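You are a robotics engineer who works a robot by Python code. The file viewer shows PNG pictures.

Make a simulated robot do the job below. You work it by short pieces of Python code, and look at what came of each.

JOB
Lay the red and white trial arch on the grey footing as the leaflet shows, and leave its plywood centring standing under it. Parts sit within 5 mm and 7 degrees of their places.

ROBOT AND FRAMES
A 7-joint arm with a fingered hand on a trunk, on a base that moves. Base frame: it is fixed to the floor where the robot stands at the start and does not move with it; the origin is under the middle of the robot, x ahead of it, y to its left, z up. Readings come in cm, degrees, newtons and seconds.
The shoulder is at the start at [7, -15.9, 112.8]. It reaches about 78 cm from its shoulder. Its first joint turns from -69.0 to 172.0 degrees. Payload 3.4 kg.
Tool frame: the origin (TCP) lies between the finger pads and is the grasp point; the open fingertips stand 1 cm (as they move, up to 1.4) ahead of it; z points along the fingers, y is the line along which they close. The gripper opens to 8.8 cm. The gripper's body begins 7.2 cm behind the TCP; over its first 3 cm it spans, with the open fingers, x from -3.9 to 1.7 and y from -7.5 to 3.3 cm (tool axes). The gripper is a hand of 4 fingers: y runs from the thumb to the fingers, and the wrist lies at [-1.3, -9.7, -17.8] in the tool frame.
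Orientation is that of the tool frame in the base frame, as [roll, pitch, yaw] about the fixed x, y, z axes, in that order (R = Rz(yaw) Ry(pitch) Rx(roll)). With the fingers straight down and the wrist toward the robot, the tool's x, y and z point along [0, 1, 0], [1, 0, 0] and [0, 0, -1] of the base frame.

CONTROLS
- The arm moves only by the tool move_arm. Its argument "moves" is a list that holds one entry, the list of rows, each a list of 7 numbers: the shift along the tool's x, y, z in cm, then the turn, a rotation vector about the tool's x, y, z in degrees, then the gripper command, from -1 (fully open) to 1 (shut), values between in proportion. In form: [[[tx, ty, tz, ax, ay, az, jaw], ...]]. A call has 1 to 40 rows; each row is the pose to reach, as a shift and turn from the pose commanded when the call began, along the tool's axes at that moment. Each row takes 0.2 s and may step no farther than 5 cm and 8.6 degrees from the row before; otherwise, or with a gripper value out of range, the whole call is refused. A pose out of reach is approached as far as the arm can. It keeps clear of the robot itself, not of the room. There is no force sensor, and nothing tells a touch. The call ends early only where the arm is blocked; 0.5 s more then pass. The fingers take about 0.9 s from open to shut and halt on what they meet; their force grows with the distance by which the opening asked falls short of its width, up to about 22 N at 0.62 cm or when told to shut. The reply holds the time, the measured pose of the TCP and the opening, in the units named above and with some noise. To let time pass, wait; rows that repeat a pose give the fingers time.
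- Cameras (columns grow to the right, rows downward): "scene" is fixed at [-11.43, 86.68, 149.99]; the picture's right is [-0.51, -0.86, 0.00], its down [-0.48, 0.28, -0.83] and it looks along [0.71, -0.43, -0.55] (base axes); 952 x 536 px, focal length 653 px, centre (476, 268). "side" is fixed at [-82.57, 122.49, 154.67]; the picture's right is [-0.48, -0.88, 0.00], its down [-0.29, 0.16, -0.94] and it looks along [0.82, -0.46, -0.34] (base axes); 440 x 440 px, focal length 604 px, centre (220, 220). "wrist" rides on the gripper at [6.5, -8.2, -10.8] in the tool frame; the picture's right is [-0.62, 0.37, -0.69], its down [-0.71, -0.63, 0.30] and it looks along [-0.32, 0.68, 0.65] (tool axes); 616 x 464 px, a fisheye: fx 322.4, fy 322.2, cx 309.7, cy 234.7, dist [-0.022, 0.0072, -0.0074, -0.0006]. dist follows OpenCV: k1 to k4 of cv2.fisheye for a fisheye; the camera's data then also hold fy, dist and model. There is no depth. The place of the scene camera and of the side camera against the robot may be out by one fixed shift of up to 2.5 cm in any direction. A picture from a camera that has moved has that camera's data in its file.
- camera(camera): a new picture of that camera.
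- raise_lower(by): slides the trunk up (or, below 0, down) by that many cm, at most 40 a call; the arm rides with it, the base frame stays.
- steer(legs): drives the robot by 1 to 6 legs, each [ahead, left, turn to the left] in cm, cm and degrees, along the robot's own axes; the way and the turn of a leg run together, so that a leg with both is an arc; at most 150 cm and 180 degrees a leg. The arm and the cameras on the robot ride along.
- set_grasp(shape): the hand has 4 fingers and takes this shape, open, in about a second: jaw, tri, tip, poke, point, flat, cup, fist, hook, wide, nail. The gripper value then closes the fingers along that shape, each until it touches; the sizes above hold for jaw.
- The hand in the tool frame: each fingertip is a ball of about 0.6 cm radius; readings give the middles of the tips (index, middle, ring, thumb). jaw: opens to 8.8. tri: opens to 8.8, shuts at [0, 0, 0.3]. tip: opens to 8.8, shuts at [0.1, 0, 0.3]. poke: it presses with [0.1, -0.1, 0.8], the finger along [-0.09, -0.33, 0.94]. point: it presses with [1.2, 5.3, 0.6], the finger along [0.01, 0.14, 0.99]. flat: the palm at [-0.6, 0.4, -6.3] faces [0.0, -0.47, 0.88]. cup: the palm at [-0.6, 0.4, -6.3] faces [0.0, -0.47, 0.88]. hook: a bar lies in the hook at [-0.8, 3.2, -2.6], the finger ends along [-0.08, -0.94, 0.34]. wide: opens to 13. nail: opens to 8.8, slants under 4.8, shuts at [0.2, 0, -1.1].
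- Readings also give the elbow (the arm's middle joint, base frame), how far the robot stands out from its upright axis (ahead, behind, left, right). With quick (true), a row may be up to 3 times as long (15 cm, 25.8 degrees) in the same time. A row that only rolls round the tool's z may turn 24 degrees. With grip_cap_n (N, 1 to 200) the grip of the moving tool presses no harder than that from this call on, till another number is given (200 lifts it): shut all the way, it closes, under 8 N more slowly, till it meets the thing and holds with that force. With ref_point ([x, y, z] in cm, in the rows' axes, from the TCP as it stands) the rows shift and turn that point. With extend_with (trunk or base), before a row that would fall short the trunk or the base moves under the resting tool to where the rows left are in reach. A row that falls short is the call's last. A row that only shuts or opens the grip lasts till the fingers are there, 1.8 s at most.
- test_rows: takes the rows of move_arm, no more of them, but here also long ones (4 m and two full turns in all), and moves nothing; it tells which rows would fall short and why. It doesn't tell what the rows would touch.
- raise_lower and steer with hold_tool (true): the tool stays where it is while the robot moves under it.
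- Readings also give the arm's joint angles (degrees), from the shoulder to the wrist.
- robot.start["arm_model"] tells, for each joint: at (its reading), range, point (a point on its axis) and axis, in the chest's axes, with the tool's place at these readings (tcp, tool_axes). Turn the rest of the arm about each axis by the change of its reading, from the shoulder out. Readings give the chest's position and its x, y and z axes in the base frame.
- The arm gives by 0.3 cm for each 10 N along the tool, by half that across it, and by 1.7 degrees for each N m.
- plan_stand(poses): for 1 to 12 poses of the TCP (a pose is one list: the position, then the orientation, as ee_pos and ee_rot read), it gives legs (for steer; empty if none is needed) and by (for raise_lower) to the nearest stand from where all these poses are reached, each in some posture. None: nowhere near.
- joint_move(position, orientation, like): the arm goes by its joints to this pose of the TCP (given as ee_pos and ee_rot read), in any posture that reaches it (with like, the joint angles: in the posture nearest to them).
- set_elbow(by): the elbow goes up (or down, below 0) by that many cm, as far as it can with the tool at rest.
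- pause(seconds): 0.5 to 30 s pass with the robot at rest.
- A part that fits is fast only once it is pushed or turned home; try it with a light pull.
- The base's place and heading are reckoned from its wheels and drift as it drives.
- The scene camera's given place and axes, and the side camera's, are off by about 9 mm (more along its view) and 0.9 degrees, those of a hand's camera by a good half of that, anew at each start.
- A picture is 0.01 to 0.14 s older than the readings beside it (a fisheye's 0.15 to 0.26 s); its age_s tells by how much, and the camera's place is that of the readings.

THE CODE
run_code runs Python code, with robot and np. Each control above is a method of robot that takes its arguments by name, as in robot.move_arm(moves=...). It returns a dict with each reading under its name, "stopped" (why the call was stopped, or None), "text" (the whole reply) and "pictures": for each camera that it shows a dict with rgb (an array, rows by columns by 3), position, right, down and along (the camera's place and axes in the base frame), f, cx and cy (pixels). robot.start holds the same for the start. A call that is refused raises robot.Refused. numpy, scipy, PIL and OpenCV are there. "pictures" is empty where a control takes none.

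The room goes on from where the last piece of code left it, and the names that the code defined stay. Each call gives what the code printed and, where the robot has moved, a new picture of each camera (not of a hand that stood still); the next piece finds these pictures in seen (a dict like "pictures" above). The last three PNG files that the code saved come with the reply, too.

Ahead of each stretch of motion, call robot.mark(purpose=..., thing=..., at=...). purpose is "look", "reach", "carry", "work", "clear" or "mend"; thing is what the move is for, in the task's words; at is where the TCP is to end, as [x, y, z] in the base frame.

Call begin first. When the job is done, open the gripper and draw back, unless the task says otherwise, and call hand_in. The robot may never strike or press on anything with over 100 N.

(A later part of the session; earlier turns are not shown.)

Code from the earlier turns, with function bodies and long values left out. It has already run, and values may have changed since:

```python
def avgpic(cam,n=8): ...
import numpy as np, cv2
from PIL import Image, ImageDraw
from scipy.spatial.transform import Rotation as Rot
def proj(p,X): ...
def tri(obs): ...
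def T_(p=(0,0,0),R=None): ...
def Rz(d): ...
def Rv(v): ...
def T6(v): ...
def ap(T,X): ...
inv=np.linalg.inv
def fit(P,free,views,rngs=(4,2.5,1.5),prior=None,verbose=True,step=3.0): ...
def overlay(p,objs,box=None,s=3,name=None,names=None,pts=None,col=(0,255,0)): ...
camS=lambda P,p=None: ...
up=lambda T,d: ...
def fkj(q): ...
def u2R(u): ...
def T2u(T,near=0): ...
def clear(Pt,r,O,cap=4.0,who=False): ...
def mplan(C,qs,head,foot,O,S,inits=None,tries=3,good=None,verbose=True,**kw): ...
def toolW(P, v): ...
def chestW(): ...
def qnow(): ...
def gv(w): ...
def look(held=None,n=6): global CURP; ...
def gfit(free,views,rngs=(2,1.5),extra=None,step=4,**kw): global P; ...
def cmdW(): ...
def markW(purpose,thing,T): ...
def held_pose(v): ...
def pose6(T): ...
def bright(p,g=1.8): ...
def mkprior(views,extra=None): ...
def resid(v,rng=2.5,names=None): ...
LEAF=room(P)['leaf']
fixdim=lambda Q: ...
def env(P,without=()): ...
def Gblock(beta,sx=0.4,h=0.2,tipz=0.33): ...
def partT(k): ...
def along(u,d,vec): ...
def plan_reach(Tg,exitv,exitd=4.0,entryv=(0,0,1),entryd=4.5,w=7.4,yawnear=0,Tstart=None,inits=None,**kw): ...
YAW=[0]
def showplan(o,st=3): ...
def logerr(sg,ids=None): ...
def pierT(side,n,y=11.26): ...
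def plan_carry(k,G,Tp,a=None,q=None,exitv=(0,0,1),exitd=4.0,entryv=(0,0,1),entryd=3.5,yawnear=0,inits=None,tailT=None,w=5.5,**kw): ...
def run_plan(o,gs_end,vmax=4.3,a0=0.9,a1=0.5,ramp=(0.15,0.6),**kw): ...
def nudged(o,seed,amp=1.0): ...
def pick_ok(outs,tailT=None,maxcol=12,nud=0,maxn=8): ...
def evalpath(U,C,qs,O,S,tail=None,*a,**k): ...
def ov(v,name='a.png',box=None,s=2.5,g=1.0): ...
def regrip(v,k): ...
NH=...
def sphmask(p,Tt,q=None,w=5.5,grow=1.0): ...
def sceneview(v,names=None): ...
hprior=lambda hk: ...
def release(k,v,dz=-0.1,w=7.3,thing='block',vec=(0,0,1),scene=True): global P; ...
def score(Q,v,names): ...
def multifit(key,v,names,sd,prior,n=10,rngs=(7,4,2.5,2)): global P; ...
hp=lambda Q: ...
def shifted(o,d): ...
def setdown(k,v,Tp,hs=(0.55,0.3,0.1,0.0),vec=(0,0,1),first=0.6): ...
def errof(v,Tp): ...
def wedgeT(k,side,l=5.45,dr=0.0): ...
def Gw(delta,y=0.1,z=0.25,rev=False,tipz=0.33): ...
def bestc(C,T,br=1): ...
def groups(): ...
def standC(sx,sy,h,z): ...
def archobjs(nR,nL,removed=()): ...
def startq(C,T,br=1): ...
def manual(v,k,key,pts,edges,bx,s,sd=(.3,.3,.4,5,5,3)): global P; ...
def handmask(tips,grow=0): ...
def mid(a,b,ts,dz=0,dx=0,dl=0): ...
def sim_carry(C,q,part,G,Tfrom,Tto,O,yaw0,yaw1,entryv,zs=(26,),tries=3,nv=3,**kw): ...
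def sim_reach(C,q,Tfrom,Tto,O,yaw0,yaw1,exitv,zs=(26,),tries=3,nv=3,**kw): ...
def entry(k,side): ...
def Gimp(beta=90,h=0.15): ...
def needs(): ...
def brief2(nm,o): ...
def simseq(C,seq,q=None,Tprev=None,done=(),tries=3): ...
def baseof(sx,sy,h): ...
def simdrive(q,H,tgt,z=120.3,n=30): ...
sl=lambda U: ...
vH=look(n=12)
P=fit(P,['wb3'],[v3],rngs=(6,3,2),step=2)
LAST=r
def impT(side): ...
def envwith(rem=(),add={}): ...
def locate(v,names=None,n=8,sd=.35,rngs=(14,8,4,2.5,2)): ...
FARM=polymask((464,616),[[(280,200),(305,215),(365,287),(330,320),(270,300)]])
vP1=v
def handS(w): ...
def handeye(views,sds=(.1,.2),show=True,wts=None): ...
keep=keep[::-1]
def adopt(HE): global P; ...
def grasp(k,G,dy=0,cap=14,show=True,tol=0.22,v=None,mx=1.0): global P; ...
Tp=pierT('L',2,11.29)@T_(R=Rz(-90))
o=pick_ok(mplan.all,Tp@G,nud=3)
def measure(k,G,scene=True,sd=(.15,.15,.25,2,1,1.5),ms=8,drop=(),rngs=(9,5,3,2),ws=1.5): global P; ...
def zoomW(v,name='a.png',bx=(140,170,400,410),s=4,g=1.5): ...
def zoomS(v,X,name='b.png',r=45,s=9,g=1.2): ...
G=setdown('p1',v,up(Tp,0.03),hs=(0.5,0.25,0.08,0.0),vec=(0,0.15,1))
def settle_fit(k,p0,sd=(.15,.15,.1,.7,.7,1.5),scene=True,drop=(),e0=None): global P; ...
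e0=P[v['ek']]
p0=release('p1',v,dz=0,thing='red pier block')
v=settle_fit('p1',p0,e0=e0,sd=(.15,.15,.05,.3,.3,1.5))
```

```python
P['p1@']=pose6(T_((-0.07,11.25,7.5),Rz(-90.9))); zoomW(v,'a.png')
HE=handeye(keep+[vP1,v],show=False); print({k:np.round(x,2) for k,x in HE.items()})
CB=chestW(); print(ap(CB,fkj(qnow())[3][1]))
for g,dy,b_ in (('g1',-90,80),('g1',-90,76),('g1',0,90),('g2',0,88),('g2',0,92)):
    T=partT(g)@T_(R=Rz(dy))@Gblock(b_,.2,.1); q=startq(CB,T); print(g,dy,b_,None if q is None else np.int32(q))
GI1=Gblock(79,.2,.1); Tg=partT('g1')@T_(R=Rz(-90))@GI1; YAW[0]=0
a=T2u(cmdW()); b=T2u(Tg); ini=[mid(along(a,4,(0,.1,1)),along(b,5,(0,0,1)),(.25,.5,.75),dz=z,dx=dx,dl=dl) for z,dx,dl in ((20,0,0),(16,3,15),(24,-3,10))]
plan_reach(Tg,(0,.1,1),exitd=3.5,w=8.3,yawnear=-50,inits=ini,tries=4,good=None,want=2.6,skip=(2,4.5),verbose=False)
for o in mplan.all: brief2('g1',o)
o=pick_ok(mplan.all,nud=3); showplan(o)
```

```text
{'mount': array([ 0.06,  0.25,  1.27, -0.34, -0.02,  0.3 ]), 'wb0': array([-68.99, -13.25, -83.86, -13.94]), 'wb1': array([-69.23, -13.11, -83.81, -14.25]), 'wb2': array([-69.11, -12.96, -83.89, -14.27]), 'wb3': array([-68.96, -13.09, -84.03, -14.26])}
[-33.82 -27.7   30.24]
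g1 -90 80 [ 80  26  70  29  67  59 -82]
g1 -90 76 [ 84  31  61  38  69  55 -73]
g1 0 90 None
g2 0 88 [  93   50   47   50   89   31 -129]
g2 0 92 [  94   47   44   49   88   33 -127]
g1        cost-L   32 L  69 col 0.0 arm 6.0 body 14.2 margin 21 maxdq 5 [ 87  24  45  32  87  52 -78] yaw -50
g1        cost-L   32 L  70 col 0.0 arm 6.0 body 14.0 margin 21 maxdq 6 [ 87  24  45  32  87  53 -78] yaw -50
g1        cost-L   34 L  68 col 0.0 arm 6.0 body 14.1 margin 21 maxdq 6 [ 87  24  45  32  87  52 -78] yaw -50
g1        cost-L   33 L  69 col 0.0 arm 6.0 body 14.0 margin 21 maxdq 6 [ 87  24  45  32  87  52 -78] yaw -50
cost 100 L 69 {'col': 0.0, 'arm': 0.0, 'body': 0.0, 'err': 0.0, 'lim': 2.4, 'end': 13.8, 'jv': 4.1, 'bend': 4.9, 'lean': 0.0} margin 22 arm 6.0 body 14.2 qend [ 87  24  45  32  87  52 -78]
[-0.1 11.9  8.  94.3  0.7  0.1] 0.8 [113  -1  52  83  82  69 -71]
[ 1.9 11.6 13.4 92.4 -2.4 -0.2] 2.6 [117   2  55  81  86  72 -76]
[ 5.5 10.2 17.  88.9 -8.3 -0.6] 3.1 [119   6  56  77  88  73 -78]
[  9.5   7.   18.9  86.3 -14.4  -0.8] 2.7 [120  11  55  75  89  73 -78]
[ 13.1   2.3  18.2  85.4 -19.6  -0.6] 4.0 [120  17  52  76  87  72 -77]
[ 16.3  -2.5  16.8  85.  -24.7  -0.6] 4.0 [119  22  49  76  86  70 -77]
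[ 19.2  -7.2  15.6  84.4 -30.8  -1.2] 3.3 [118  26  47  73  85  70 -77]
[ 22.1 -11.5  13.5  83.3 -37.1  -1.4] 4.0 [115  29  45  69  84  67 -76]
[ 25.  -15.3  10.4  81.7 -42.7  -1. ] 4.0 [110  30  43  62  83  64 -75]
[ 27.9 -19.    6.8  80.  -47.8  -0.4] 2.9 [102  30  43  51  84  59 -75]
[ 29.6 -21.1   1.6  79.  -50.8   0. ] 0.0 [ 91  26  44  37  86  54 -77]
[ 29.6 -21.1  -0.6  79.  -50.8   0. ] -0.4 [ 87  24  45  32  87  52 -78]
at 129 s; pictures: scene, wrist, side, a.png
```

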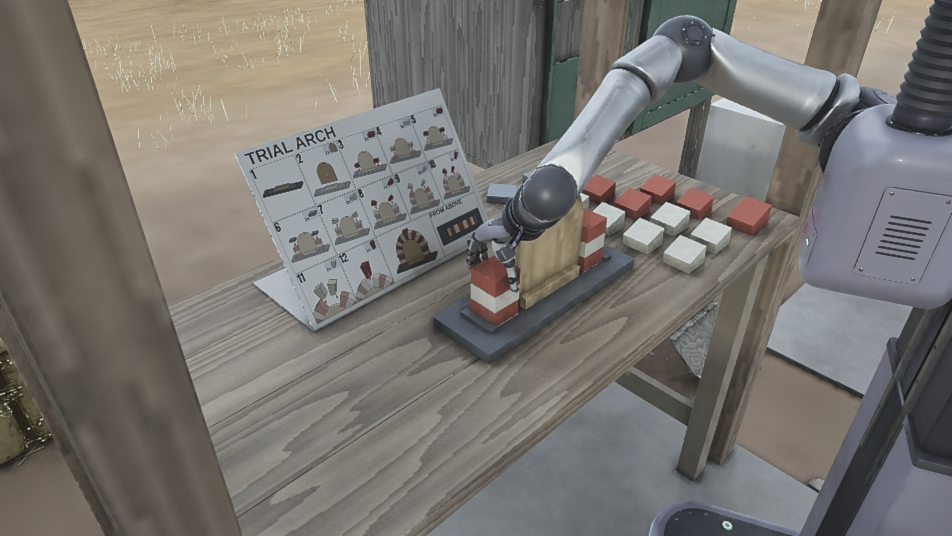

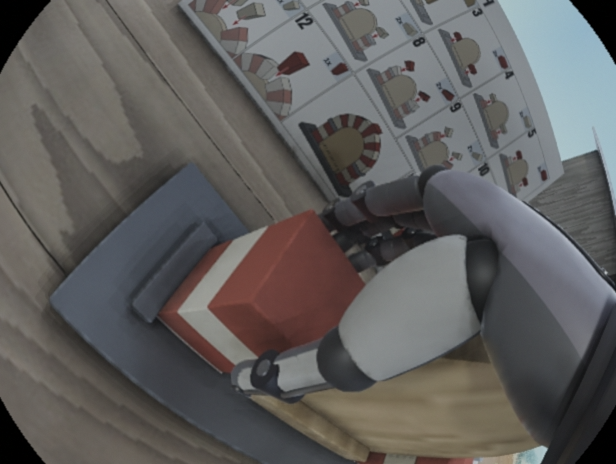

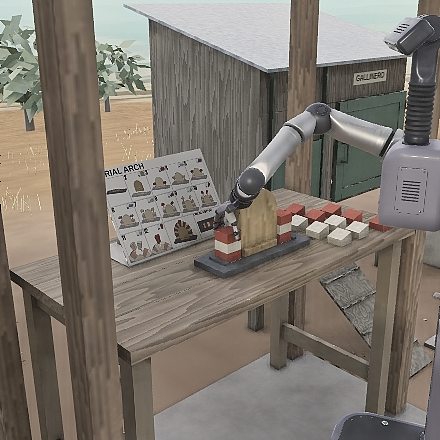

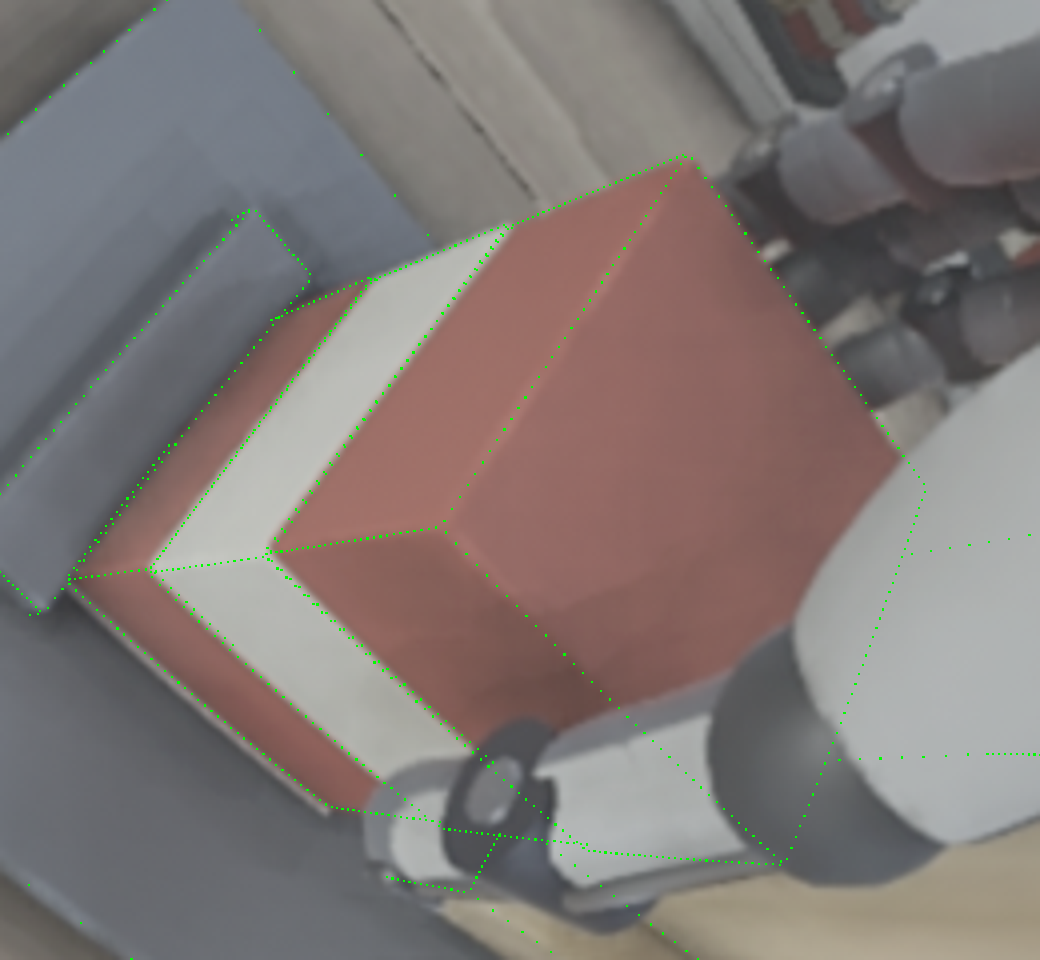

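```python
print(LEAF)
pH=vH['cam'](P); pS=camS(P,avgpic('scene',6))
for nm,uw,us in (('top',(346.5,109.5),(440.3,88.6)),('bottom',(121,310),(493.5,237.5))):
    print(nm,tri([(pH,np.array(uw)),(pS,np.array(us))]))
Oe=env(P,['g1','table'])
for b_ in (79,74,70):
    T=partT('g1')@T_(R=Rz(-90))@Gblock(b_,0,.2); S_=handS(8.2); d,w=clear(ap(T,S_[:,:3]),S_[:,3],Oe,who=True); i=np.argsort(d)[:3]
    print(b_,[(int(j),round(float(d[j]),2),Oe[w[j]][0]) for j in i],ap(T,S_[-2,:3]),'tips z',ap(T,np.array([[.5,3.5,.3],[-.95,3.5,.28],[-2.33,3.5,.05],[0,-3.5,.3]]))[:,2]+2,np.int32(startq(CB,T)))
Image.fromarray(pS['rgb']).crop((420,70,570,260)).resize((900,1140),Image.BICUBIC).save('a.png')
```

```text
[[18.5 33.8 -2. ]
 [33.7 33.8 25. ]
 [35.  33.8 24.6]
 [35.  33.8 -2. ]
 [18.5 -8.4 -2. ]
 [33.7 -8.4 25. ]
 [35.  -8.4 24.6]
 [35.  -8.4 -2. ]]
top (array([33.67, -7.76, 24.59]), [array([ 0.5, -0.1]), array([-0.1,  0.3])])
bottom (array([19.29, -8.04, -1.95]), [array([-1.1,  1.6]), array([-0.6, -0.7])])
79 [(20, -0.13, 'leaf'), (9, 2.27, 'g2'), (8, 3.2, 'g2')] [ 26.84 -10.86  13.36] tips z [1.24 0.98 0.95 1.15] [ 83  28  63  34  70  57 -78]
74 [(20, 0.89, 'leaf'), (9, 2.09, 'g2'), (10, 3.24, 'g2')] [ 25.87 -11.65  13.69] tips z [1.28 0.9  0.74 1.15] [ 86  33  59  43  67  53 -69]
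70 [(20, 1.81, 'leaf'), (9, 1.98, 'g2'), (10, 2.91, 'g2')] [ 25.07 -12.3   13.88] tips z [1.32 0.84 0.58 1.14] [ 85  37  63  49  60  52 -63]
at 129 s; pictures: a.png
```

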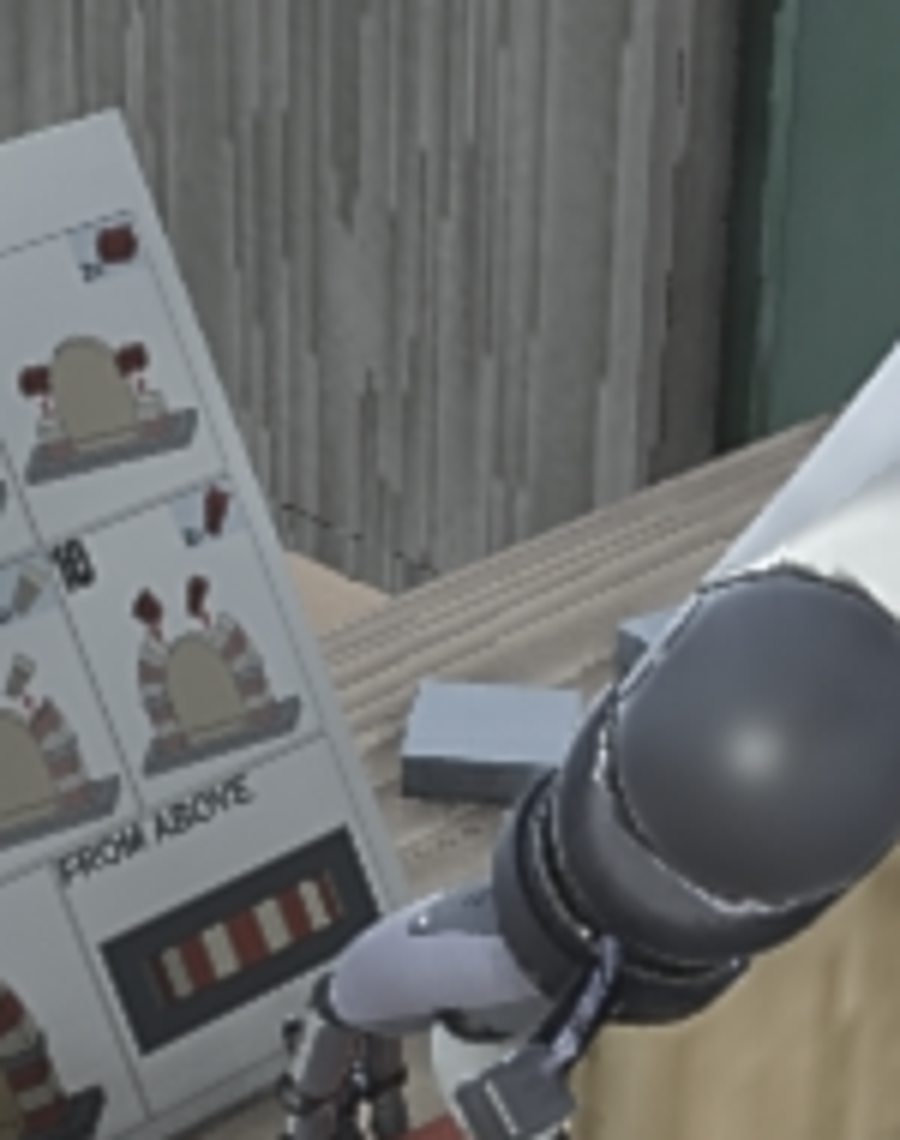

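```python
GI1=Gblock(74,0.05,.2); Tg=partT('g1')@T_(R=Rz(-90))@GI1
plan_reach(up(Tg,0.35),(0,.1,1),exitd=3.5,entryv=(-.3,-.25,1),entryd=3.5,w=8.3,yawnear=-50,inits=[x['V'] for x in mplan.all[:2]],tries=3,good=None,want=2.6,skip=(2,2.0),verbose=False)
for o in mplan.all: brief2('g1',o)
o=pick_ok(mplan.all,Tg,nud=3); showplan(o,2)
Sx=handS(8.2); dd,ww=clear(o['U'][:,None,:3]+np.einsum('nij,sj->nsi',u2R(o['U']),Sx[:,:3]),Sx[:,3],env(P,['table','g1']),who=True); print(np.round(dd.min(1),1))
if dd[5:].min()>0.8:
    markW('reach','grey impost',Tg); run_plan(o,gv(8.2))
    v=look(); print(locate(v),P[v['ek']]); ov(v,'a.png',s=2,g=1.3); print(T2u(inv(partT('g1')@T_(R=Rz(-90)))@toolW(P,v)))
```

```text
g1        cost-L   14 L  69 col 0.0 arm 6.0 body 14.2 margin 21 maxdq 7 [ 92  30  42  44  81  48 -67] yaw -50
g1        cost-L   17 L  68 col 0.0 arm 6.0 body 14.1 margin 21 maxdq 8 [ 92  30  42  44  81  48 -67] yaw -50
g1        cost-L   17 L  68 col 0.0 arm 6.0 body 14.1 margin 21 maxdq 8 [ 92  30  42  44  81  48 -67] yaw -50
cost 83 L 69 {'col': 0.0, 'arm': 0.0, 'body': 0.0, 'err': 0.0, 'lim': 1.0, 'end': 2.7, 'jv': 4.3, 'bend': 4.1, 'lean': 0.0} margin 22 arm 6.0 body 14.2 qend [ 92  30  42  44  81  48 -67]
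[-0.1 11.9  8.  94.3  0.7  0.1] 0.8 [113  -1  52  83  82  69 -71]
[ 0.6 12.  11.8 93.5 -0.4  0.2] 1.4 [116   0  55  82  85  72 -74]
[ 2.7 11.2 14.2 91.  -4.1  0.5] 2.7 [118   3  55  82  86  72 -74]
[ 4.8 10.3 16.5 88.3 -7.9  0.9] 2.9 [119   5  55  80  87  73 -74]
[  7.1   8.9  18.3  85.8 -11.9   1.2] 2.8 [121   8  55  79  87  73 -74]
[  9.6   6.9  19.2  83.7 -15.9   1.4] 2.8 [121  11  54  78  86  72 -73]
[ 11.9   4.3  19.2  82.1 -19.7   1.5] 4.0 [121  15  52  79  85  71 -72]
[ 14.    1.5  18.3  81.1 -23.    1.4] 4.0 [121  19  50  79  84  70 -70]
[ 16.   -1.5  17.3  80.1 -26.3   1.3] 4.0 [121  22  48  80  82  68 -69]
[ 17.9  -4.6  16.2  79.3 -29.5   1.2] 4.0 [120  26  46  80  81  67 -68]
[ 19.7  -7.7  15.   78.5 -32.6   1. ] 2.9 [119  29  45  79  79  65 -67]
[ 21.3 -10.8  13.6  77.8 -35.7   0.9] 4.0 [118  32  43  78  78  63 -67]
[ 23.  -13.7  12.   77.  -38.9   0.7] 4.0 [116  34  41  76  77  61 -66]
[ 24.5 -16.5  10.1  76.2 -42.3   0.5] 4.0 [113  36  40  72  76  59 -65]
[ 26.  -18.9   7.8  75.3 -45.7   0.3] 4.0 [109  36  40  67  76  56 -64]
[ 27.5 -21.1   5.2  74.4 -49.1   0.1] 3.5 [104  36  40  61  77  53 -63]
[ 28.9 -21.7   1.7  74.  -50.8   0. ] 1.2 [ 97  33  41  51  79  50 -65]
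[ 29.5 -21.2  -0.2  74.  -50.8   0. ] -0.1 [ 92  30  42  44  81  48 -67]
[0.7 0.8 1.3 2.2 2.7 2.7 2.9 2.9 2.8 2.6 2.8 3.4 4.  4.  4.  4.  4.  4.  4.  3.7 2.9 3.1 4.  4.  4.  4.  4.  4.  4.  4.  4.  3.3 2.1 0.9]
t 134.0 rows 21 W [ 29.62 -21.3   -0.36  74.17 -50.63   0.07] w 8.31 q [92.5, 29.7, 41.8, 44.6, 81.6, 48.8, -67.1] dq [0 0 0 0 0 0 0] err [0.   0.15 0.17] [-0.02 -0.17 -0.18] stopped None
[101, 101, 101, 101, 101, 101, 95, 40] [ 0.23 -0.04 -0.19  0.21 -0.24  0.01]
[ 0.15 -0.05  0.98 73.94  0.38  0.09]
at 134 s; pictures: scene, wrist, side, a.png
```

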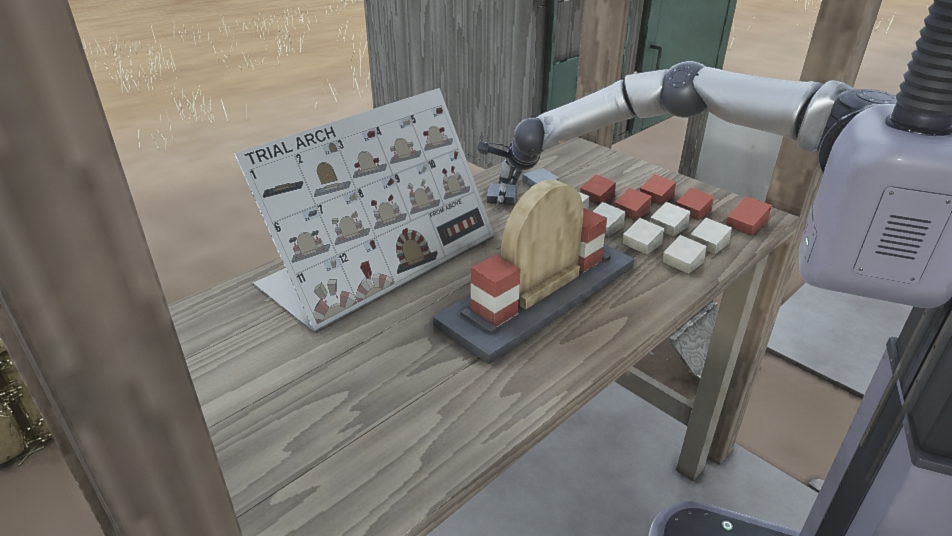

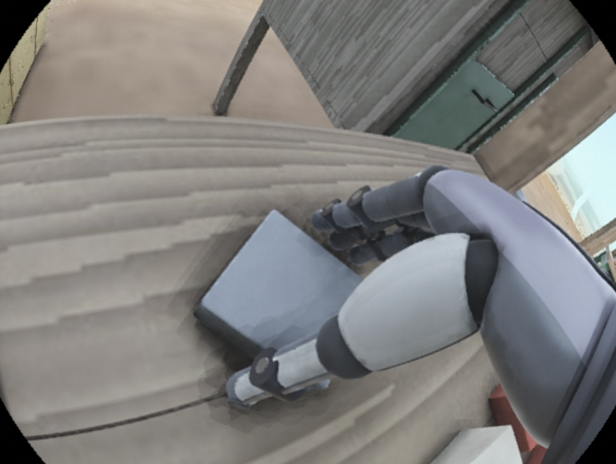

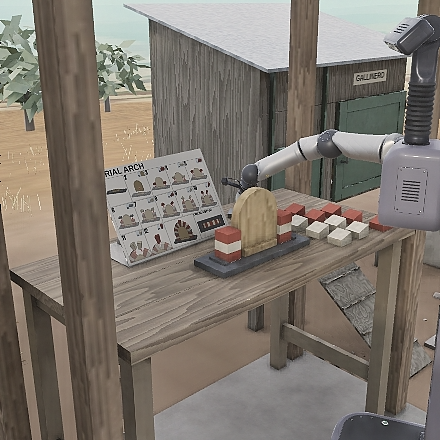

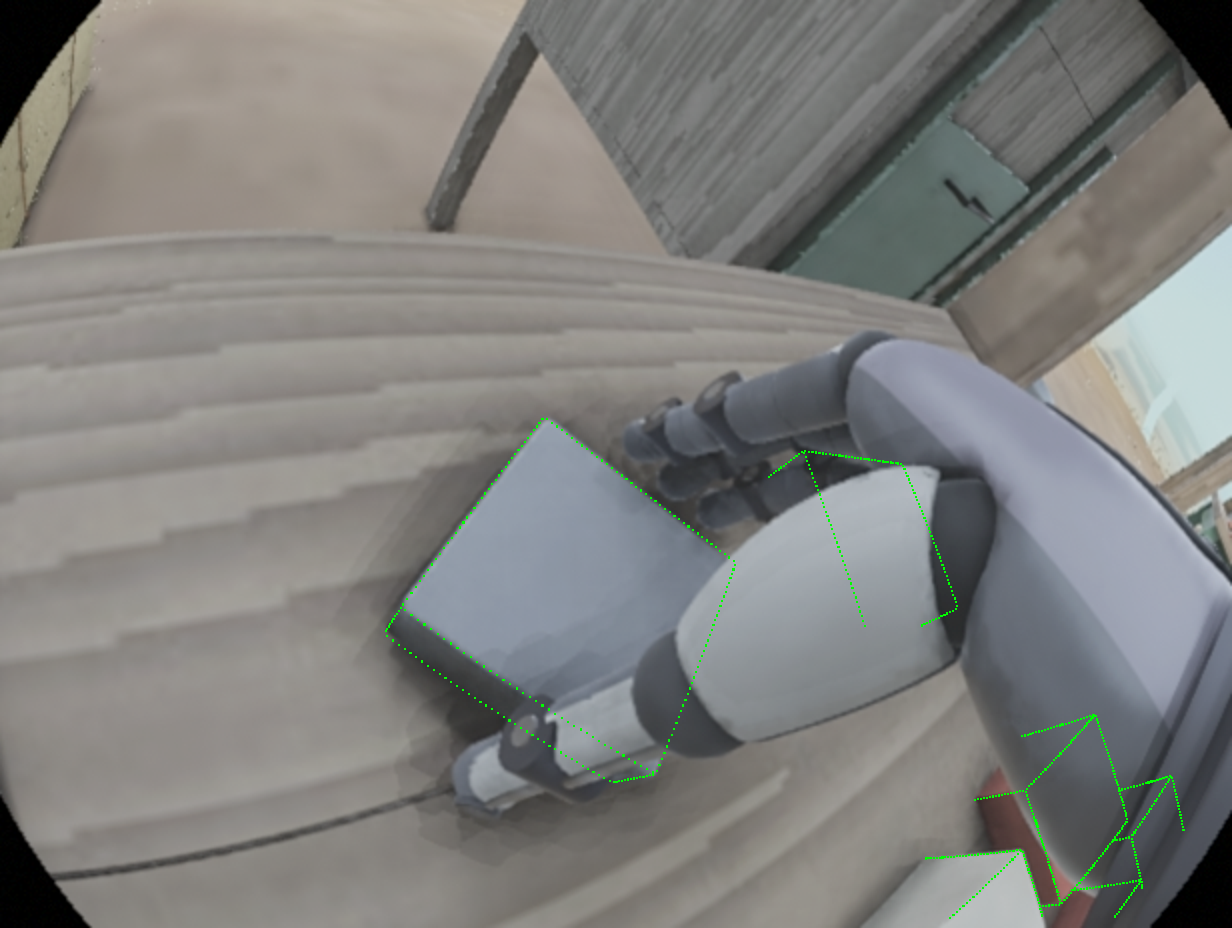

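```python
vG1=v; G=grasp('g1',Gblock(74,0.05,.33),dy=-90,v=v,cap=14)
Tp=impT('R')@T_(R=Rz(90)); Tpre=T_((0,-0.4,1.0))@Tp
plan_carry('g1',G,Tpre,exitv=(-.3,-.25,1),exitd=3.5,entryv=(0,-0.4,1),tailT=Tp,tries=4,good=None,want=2.4,verbose=False,w=6)
for o in mplan.all: brief2('iR',o)
o=pick_ok(mplan.all,Tp@G,nud=3); showplan(o)
```

```text
tool in part [ 0.15 -0.05  0.98 73.94  0.38  0.09] trim [-0.09  0.12 -0.32]
t 136.1 rows 2 W [ 29.46 -21.3   -0.55  74.19 -50.72   0.07] w 6.15 q [92.2, 29.5, 41.7, 44.5, 81.4, 48.6, -66.7] dq [0 0 0 0 0 0 0] err [-0.1   0.04  0.11] [-0.07 -0.26  0.3 ] stopped None
held: tool in part [-0.16 -0.11  0.75 73.52  3.72 -0.72] [65, 65, 65, 65, 65, 65, 59, 46] tips [[0.41, 3.59, 0.45], [-0.95, 3.41, 0.31], [-2.33, 3.47, 0.01], [0.12, -3.19, 0.29]] w 6.15
iR        cost-L   40 L  52 col 0.0 arm 6.0 body 17.1 margin 5 maxdq 6 [136  64  33 136  50  56 -70] yaw 3
iR        cost-L   42 L  52 col 0.0 arm 6.0 body 17.1 margin 5 maxdq 7 [136  64  33 136  50  55 -69] yaw 3
iR        cost-L   43 L  52 col 0.0 arm 6.0 body 17.1 margin 5 maxdq 7 [136  64  33 136  50  55 -69] yaw 3
iR        cost-L   47 L  53 col 0.0 arm 6.0 body 17.1 margin 5 maxdq 9 [136  64  33 136  50  55 -69] yaw 3
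cost 92 L 52 {'col': 0.0, 'arm': 0.0, 'body': 0.0, 'err': 0.0, 'lim': 5.4, 'end': 15.4, 'jv': 5.8, 'bend': 4.7, 'lean': 0.0} margin 6 arm 6.0 body 17.1 qend [136  64  33 136  50  56 -70]
[ 29.4 -21.1  -0.6  74.1 -50.8  -0. ] -0.5 [ 92  29  41  44  81  48 -66]
[ 27.2 -21.5   3.8  74.4 -47.6  -0.9] 3.8 [104  37  38  62  77  51 -63]
[ 24.3 -20.6   6.2  75.1 -40.4  -2.9] 4.0 [112  43  37  75  75  51 -66]
[ 21.2 -19.4   8.4  75.5 -33.1  -4.4] 4.0 [119  47  37  85  74  52 -71]
[ 18.  -17.9  10.2  75.6 -25.7  -5.2] 4.0 [125  51  37  95  73  52 -75]
[ 14.6 -16.3  11.8  75.3 -18.5  -5.3] 4.0 [130  55  36 103  71  53 -78]
[ 10.8 -15.1  13.1  74.9 -11.6  -4.6] 4.0 [135  59  36 113  69  55 -79]
[  6.5 -14.3  14.   74.4  -5.3  -3.3] 2.7 [140  64  35 123  66  57 -80]
[  2.1 -13.6  14.6  73.8   0.7  -1.6] 2.2 [144  69  34 133  62  59 -81]
[ -0.2 -12.   11.7  73.5   3.7  -0.7] 0.4 [138  66  33 137  53  57 -72]
[ -0.2 -12.   11.7  73.5   3.7  -0.7] 0.4 [138  66  33 137  53  57 -72]
at 136 s; pictures: scene, wrist, side, b.png, a.png
```

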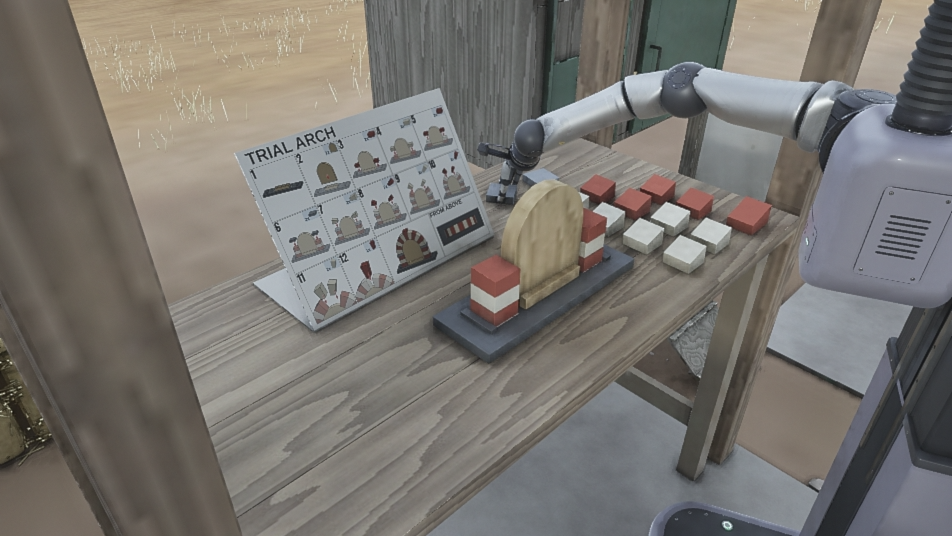

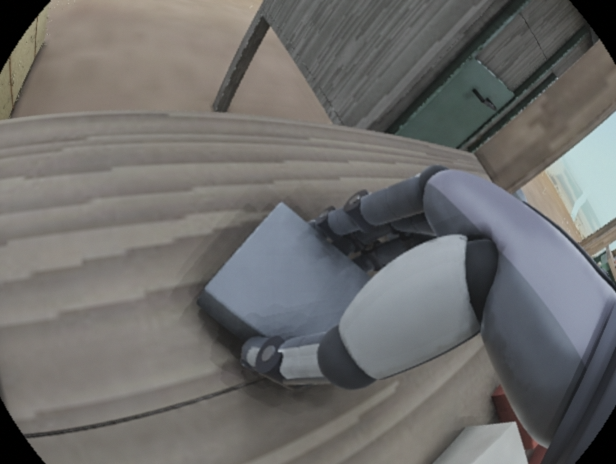

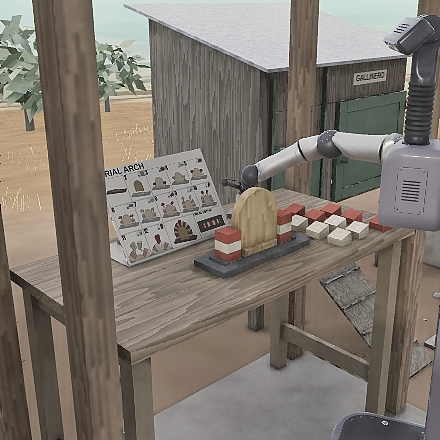

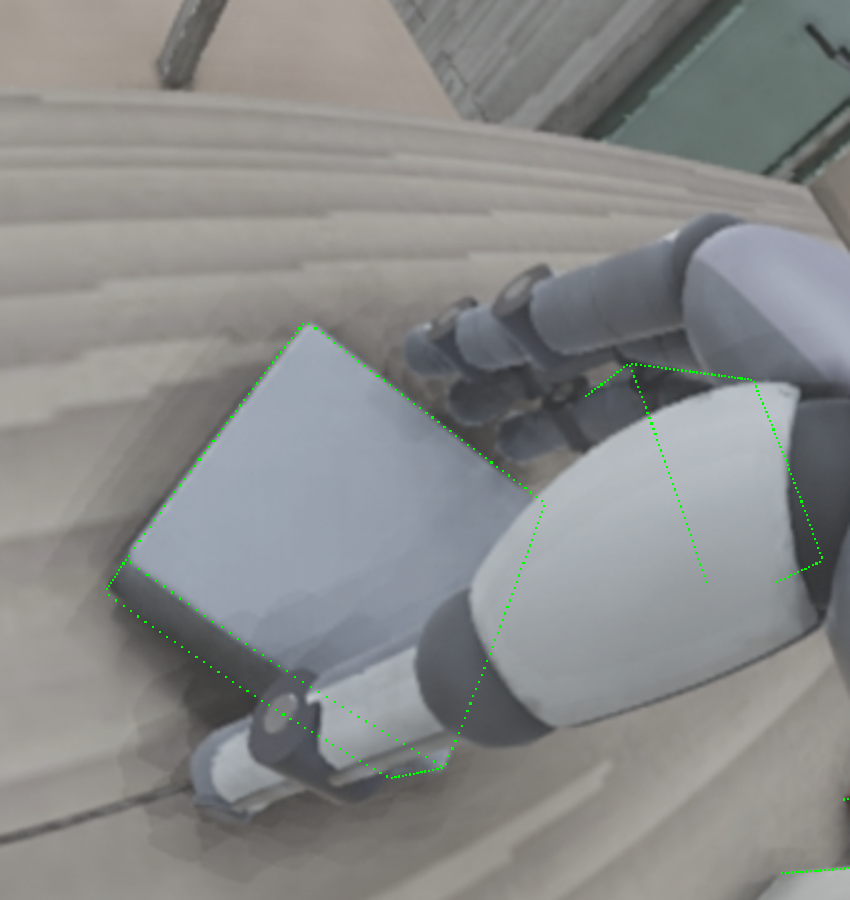

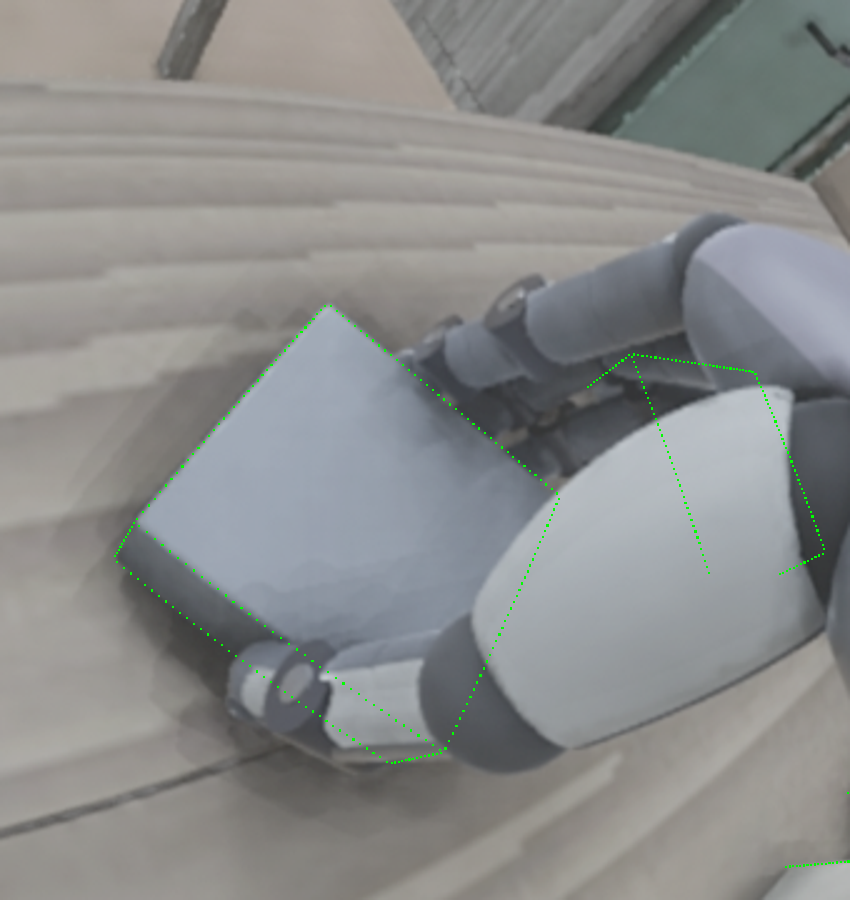

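```python
print(LAST['text'])
r=robot.test_rows(moves=[[[0,0,0,0,0,0,1.0]]]); print(r['text'])
r=robot.camera(camera='wrist'); print(r['text'])
pw=avgpic('wrist',8); Image.fromarray(bright(pw,1.6)['rgb']).crop((220,170,440,410)).resize((990,1080),Image.BICUBIC).save('a.png')
```

```text
clock: 136.1
ee_pos: [97.3, 16.44, 83.59]
ee_rot: [179.9, -15.9, 53.6]
gripper_width: 6.15
shape: jaw
fingertips: [[0.41, 3.59, 0.45], [-0.95, 3.41, 0.31], [-2.33, 3.47, 0.01], [0.12, -3.19, 0.29]]
joint angles: [92.2, 29.5, 41.7, 44.5, 81.4, 48.6, -66.7]
elbow: [65.15, 1.04, 113.06]
joints allow a turn about the tool's z of: [10.0, -100.0]
trunk travel left (down, up): [-76.4, 7.6]
robot x, y, heading: [22.36, 1.92, 39.2]
stands out: [69.5, 24.7, 25.7, 42.9]
chest position: [22.37, 2.24, 114.19]
chest axes: [[0.7744, 0.6327, -0.0011], [-0.6327, 0.7744, 0.0014], [0.0017, -0.0004, 1.0]]
every row is in reach
fingertips at the last pose, as now bent (base frame): [[100.5, 14.8, 83.1], [99.5, 13.8, 82.9], [98.7, 12.6, 82.8], [94.8, 18.5, 83.2]]
taken
at 136 s; pictures: scene, wrist, side, a.png
```

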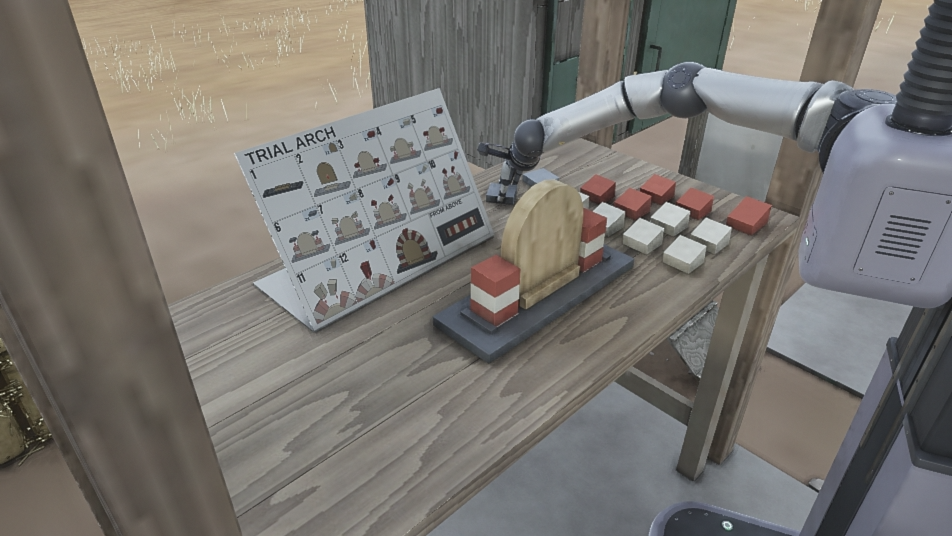

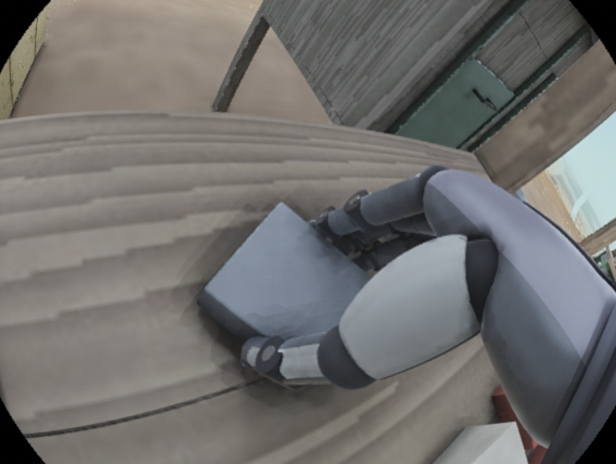

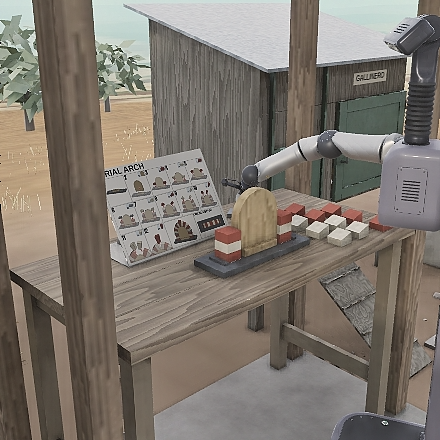

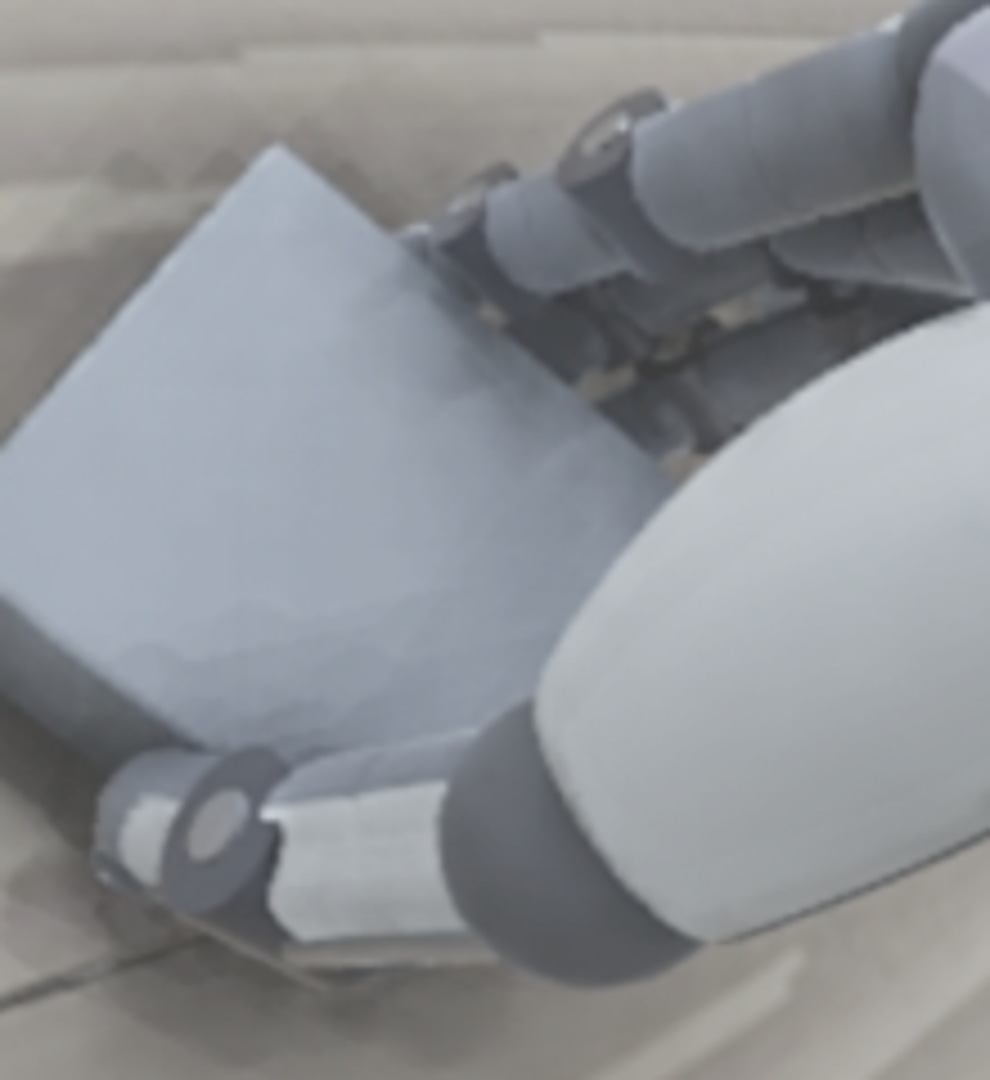

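```python
oI=o; U=o['curve']; i0=int(np.argmax(np.linalg.norm(U[:,:3]-U[0,:3],axis=1)>1.9))
markW('carry','grey impost',Tp@G); run_plan(dict(o,curve=U[:i0+1]),None,a0=0.7,a1=0.7)
v=measure('g1',G,scene=False); print(LAST['fingertips'],T2u(T_(R=Rz(90))@regrip(v,'g1'))); zoomW(v)
```

```text
t 137.3 rows 4 W [ 28.79 -21.73   1.26  74.22 -50.7    0.1 ] w 6.1 q [96.8, 32.3, 40.4, 51.2, 79.6, 50.0, -64.5] dq [0 0 0 0 0 0 0] err [-0.15  0.09 -0.08] [-0.12 -0.15 -0.11] stopped None
wrist [ 29.18 -21.73   0.29  -1.11  -1.16  35.81] e [-0.2  -0.11  0.18  0.05 -0.12  0.23] slip [ 0.03 -0.05  0.04  0.55  1.14 -0.3 ] [73, 73, 73, 73, 73, 73, 73, 73] [56, 56, 56, 56, 56]
[[0.41, 3.59, 0.45], [-0.89, 3.49, 0.32], [-2.33, 3.47, 0.01], [-0.01, -3.2, 0.33]] [-0.11 -0.06  0.79 74.63  3.4  -1.34]
at 137 s; pictures: scene, wrist, side, a.png
```

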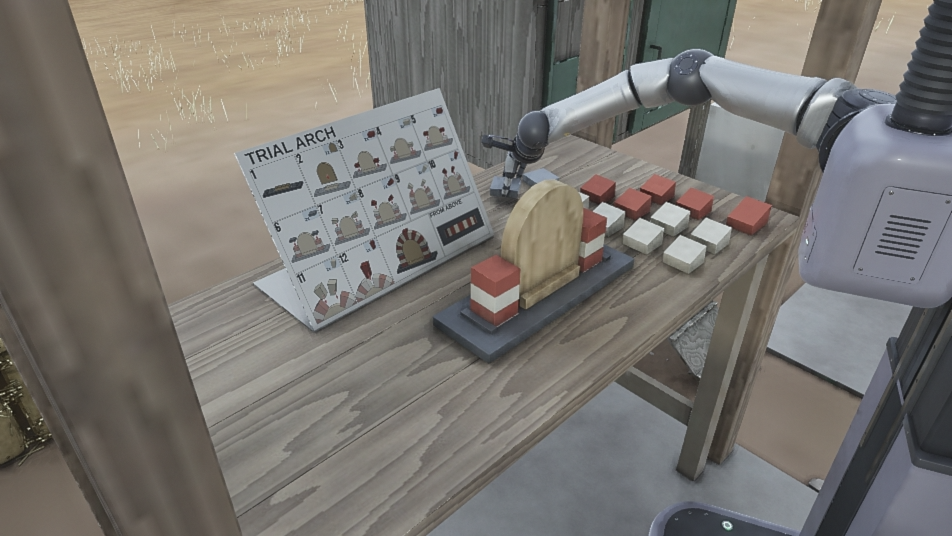

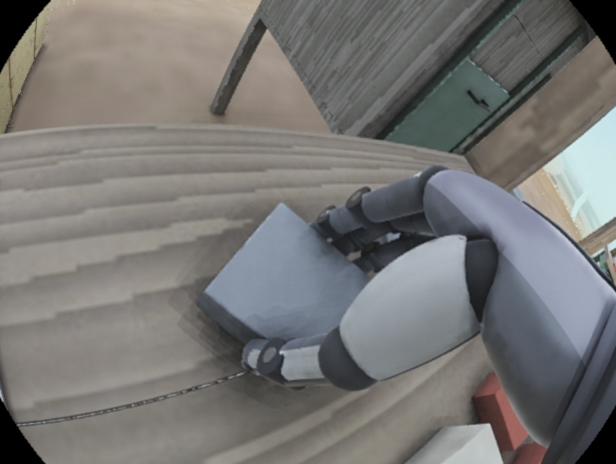

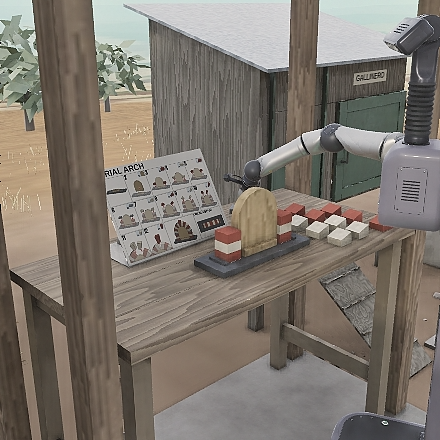

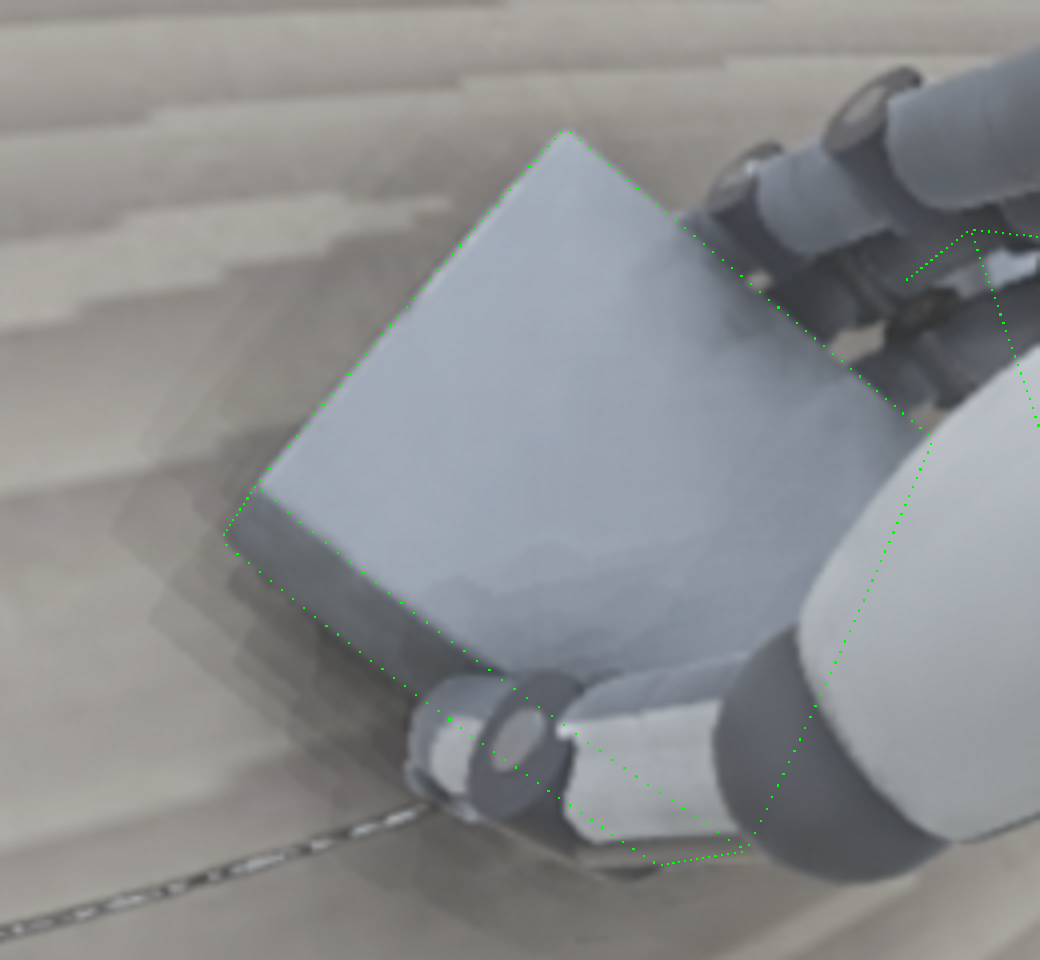

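```python
G=regrip(v,'g1')
plan_carry('g1',G,Tpre,exitv=(-.5,-.2,1),exitd=1.8,entryv=(0,-0.4,1),tailT=Tp,tries=2,good=None,want=2.4,verbose=False,w=6,inits=[oI['V']]*2,sig=(2,2,2,6,7,5))
o=pick_ok(mplan.all,Tp@G,nud=3); showplan(o,4)
run_plan(o,None)
v=measure('g1',G); print(errof(v,Tp),LAST['fingertips']); zoomW(v); zoomS(v,Tp[:3,3])
```

```text
cost 94 L 51 {'col': 0.0, 'arm': 0.0, 'body': 0.0, 'err': 0.0, 'lim': 6.0, 'end': 13.9, 'jv': 5.6, 'bend': 9.0, 'lean': 0.0} margin 6 arm 6.0 body 17.3 qend [136  63  33 136  52  56 -70]
[ 28.9 -21.6   1.2  74.1 -50.8  -0. ] 1.3 [ 96  32  40  51  79  50 -64]
[ 23.1 -20.3   7.4  75.4 -39.6  -3. ] 4.0 [115  44  37  80  74  53 -66]
[ 16.6 -18.2  11.9  76.2 -25.9  -5. ] 4.0 [129  53  36  99  73  56 -74]
[  9.3 -15.9  15.1  76.  -12.4  -4.7] 4.0 [140  61  35 116  71  59 -81]
[  1.5 -13.8  15.7  75.    0.9  -2.3] 2.5 [146  68  34 133  66  61 -82]
[ -0.1 -12.   11.7  74.6   3.4  -1.3] 0.4 [139  64  33 136  54  57 -72]
t 140.8 rows 16 W [ -0.09 -12.12  11.77  74.5    3.38  -1.54] w 6.05 q [137.1, 66.1, 35.9, 136.6, 55.3, 58.4, -74.1] dq [-2  1  2  0  0  1 -1] err [-0.11  0.01 -0.1 ] [0.19 0.13 0.07] stopped None
wrist [ -0.05 -12.37  11.19   0.05   2.13  88.98] e [ 0.34  0.08 -0.28  0.21 -0.01  0.11] slip [ 0.08 -0.    0.14 -1.35 -1.61  1.02] [80, 80, 80, 80, 80, 80, 80, 80] [584, 583, 583, 583, 583]
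fit [(1101, 0.29), (104, 0.17), (29, 0.24)]
both  [ -0.04 -12.36  11.17   0.14   1.69  89.02] sd [0.   0.01 0.02 0.27 0.33 0.12]
(array([-0.04, -0.84,  1.26]), array([-0.99,  1.17, -0.98])) [[0.41, 3.59, 0.45], [-0.87, 3.39, 0.36], [-2.32, 3.37, 0.1], [-0.04, -3.32, 0.35]]
at 141 s; pictures: scene, wrist, side, a.png, b.png
```

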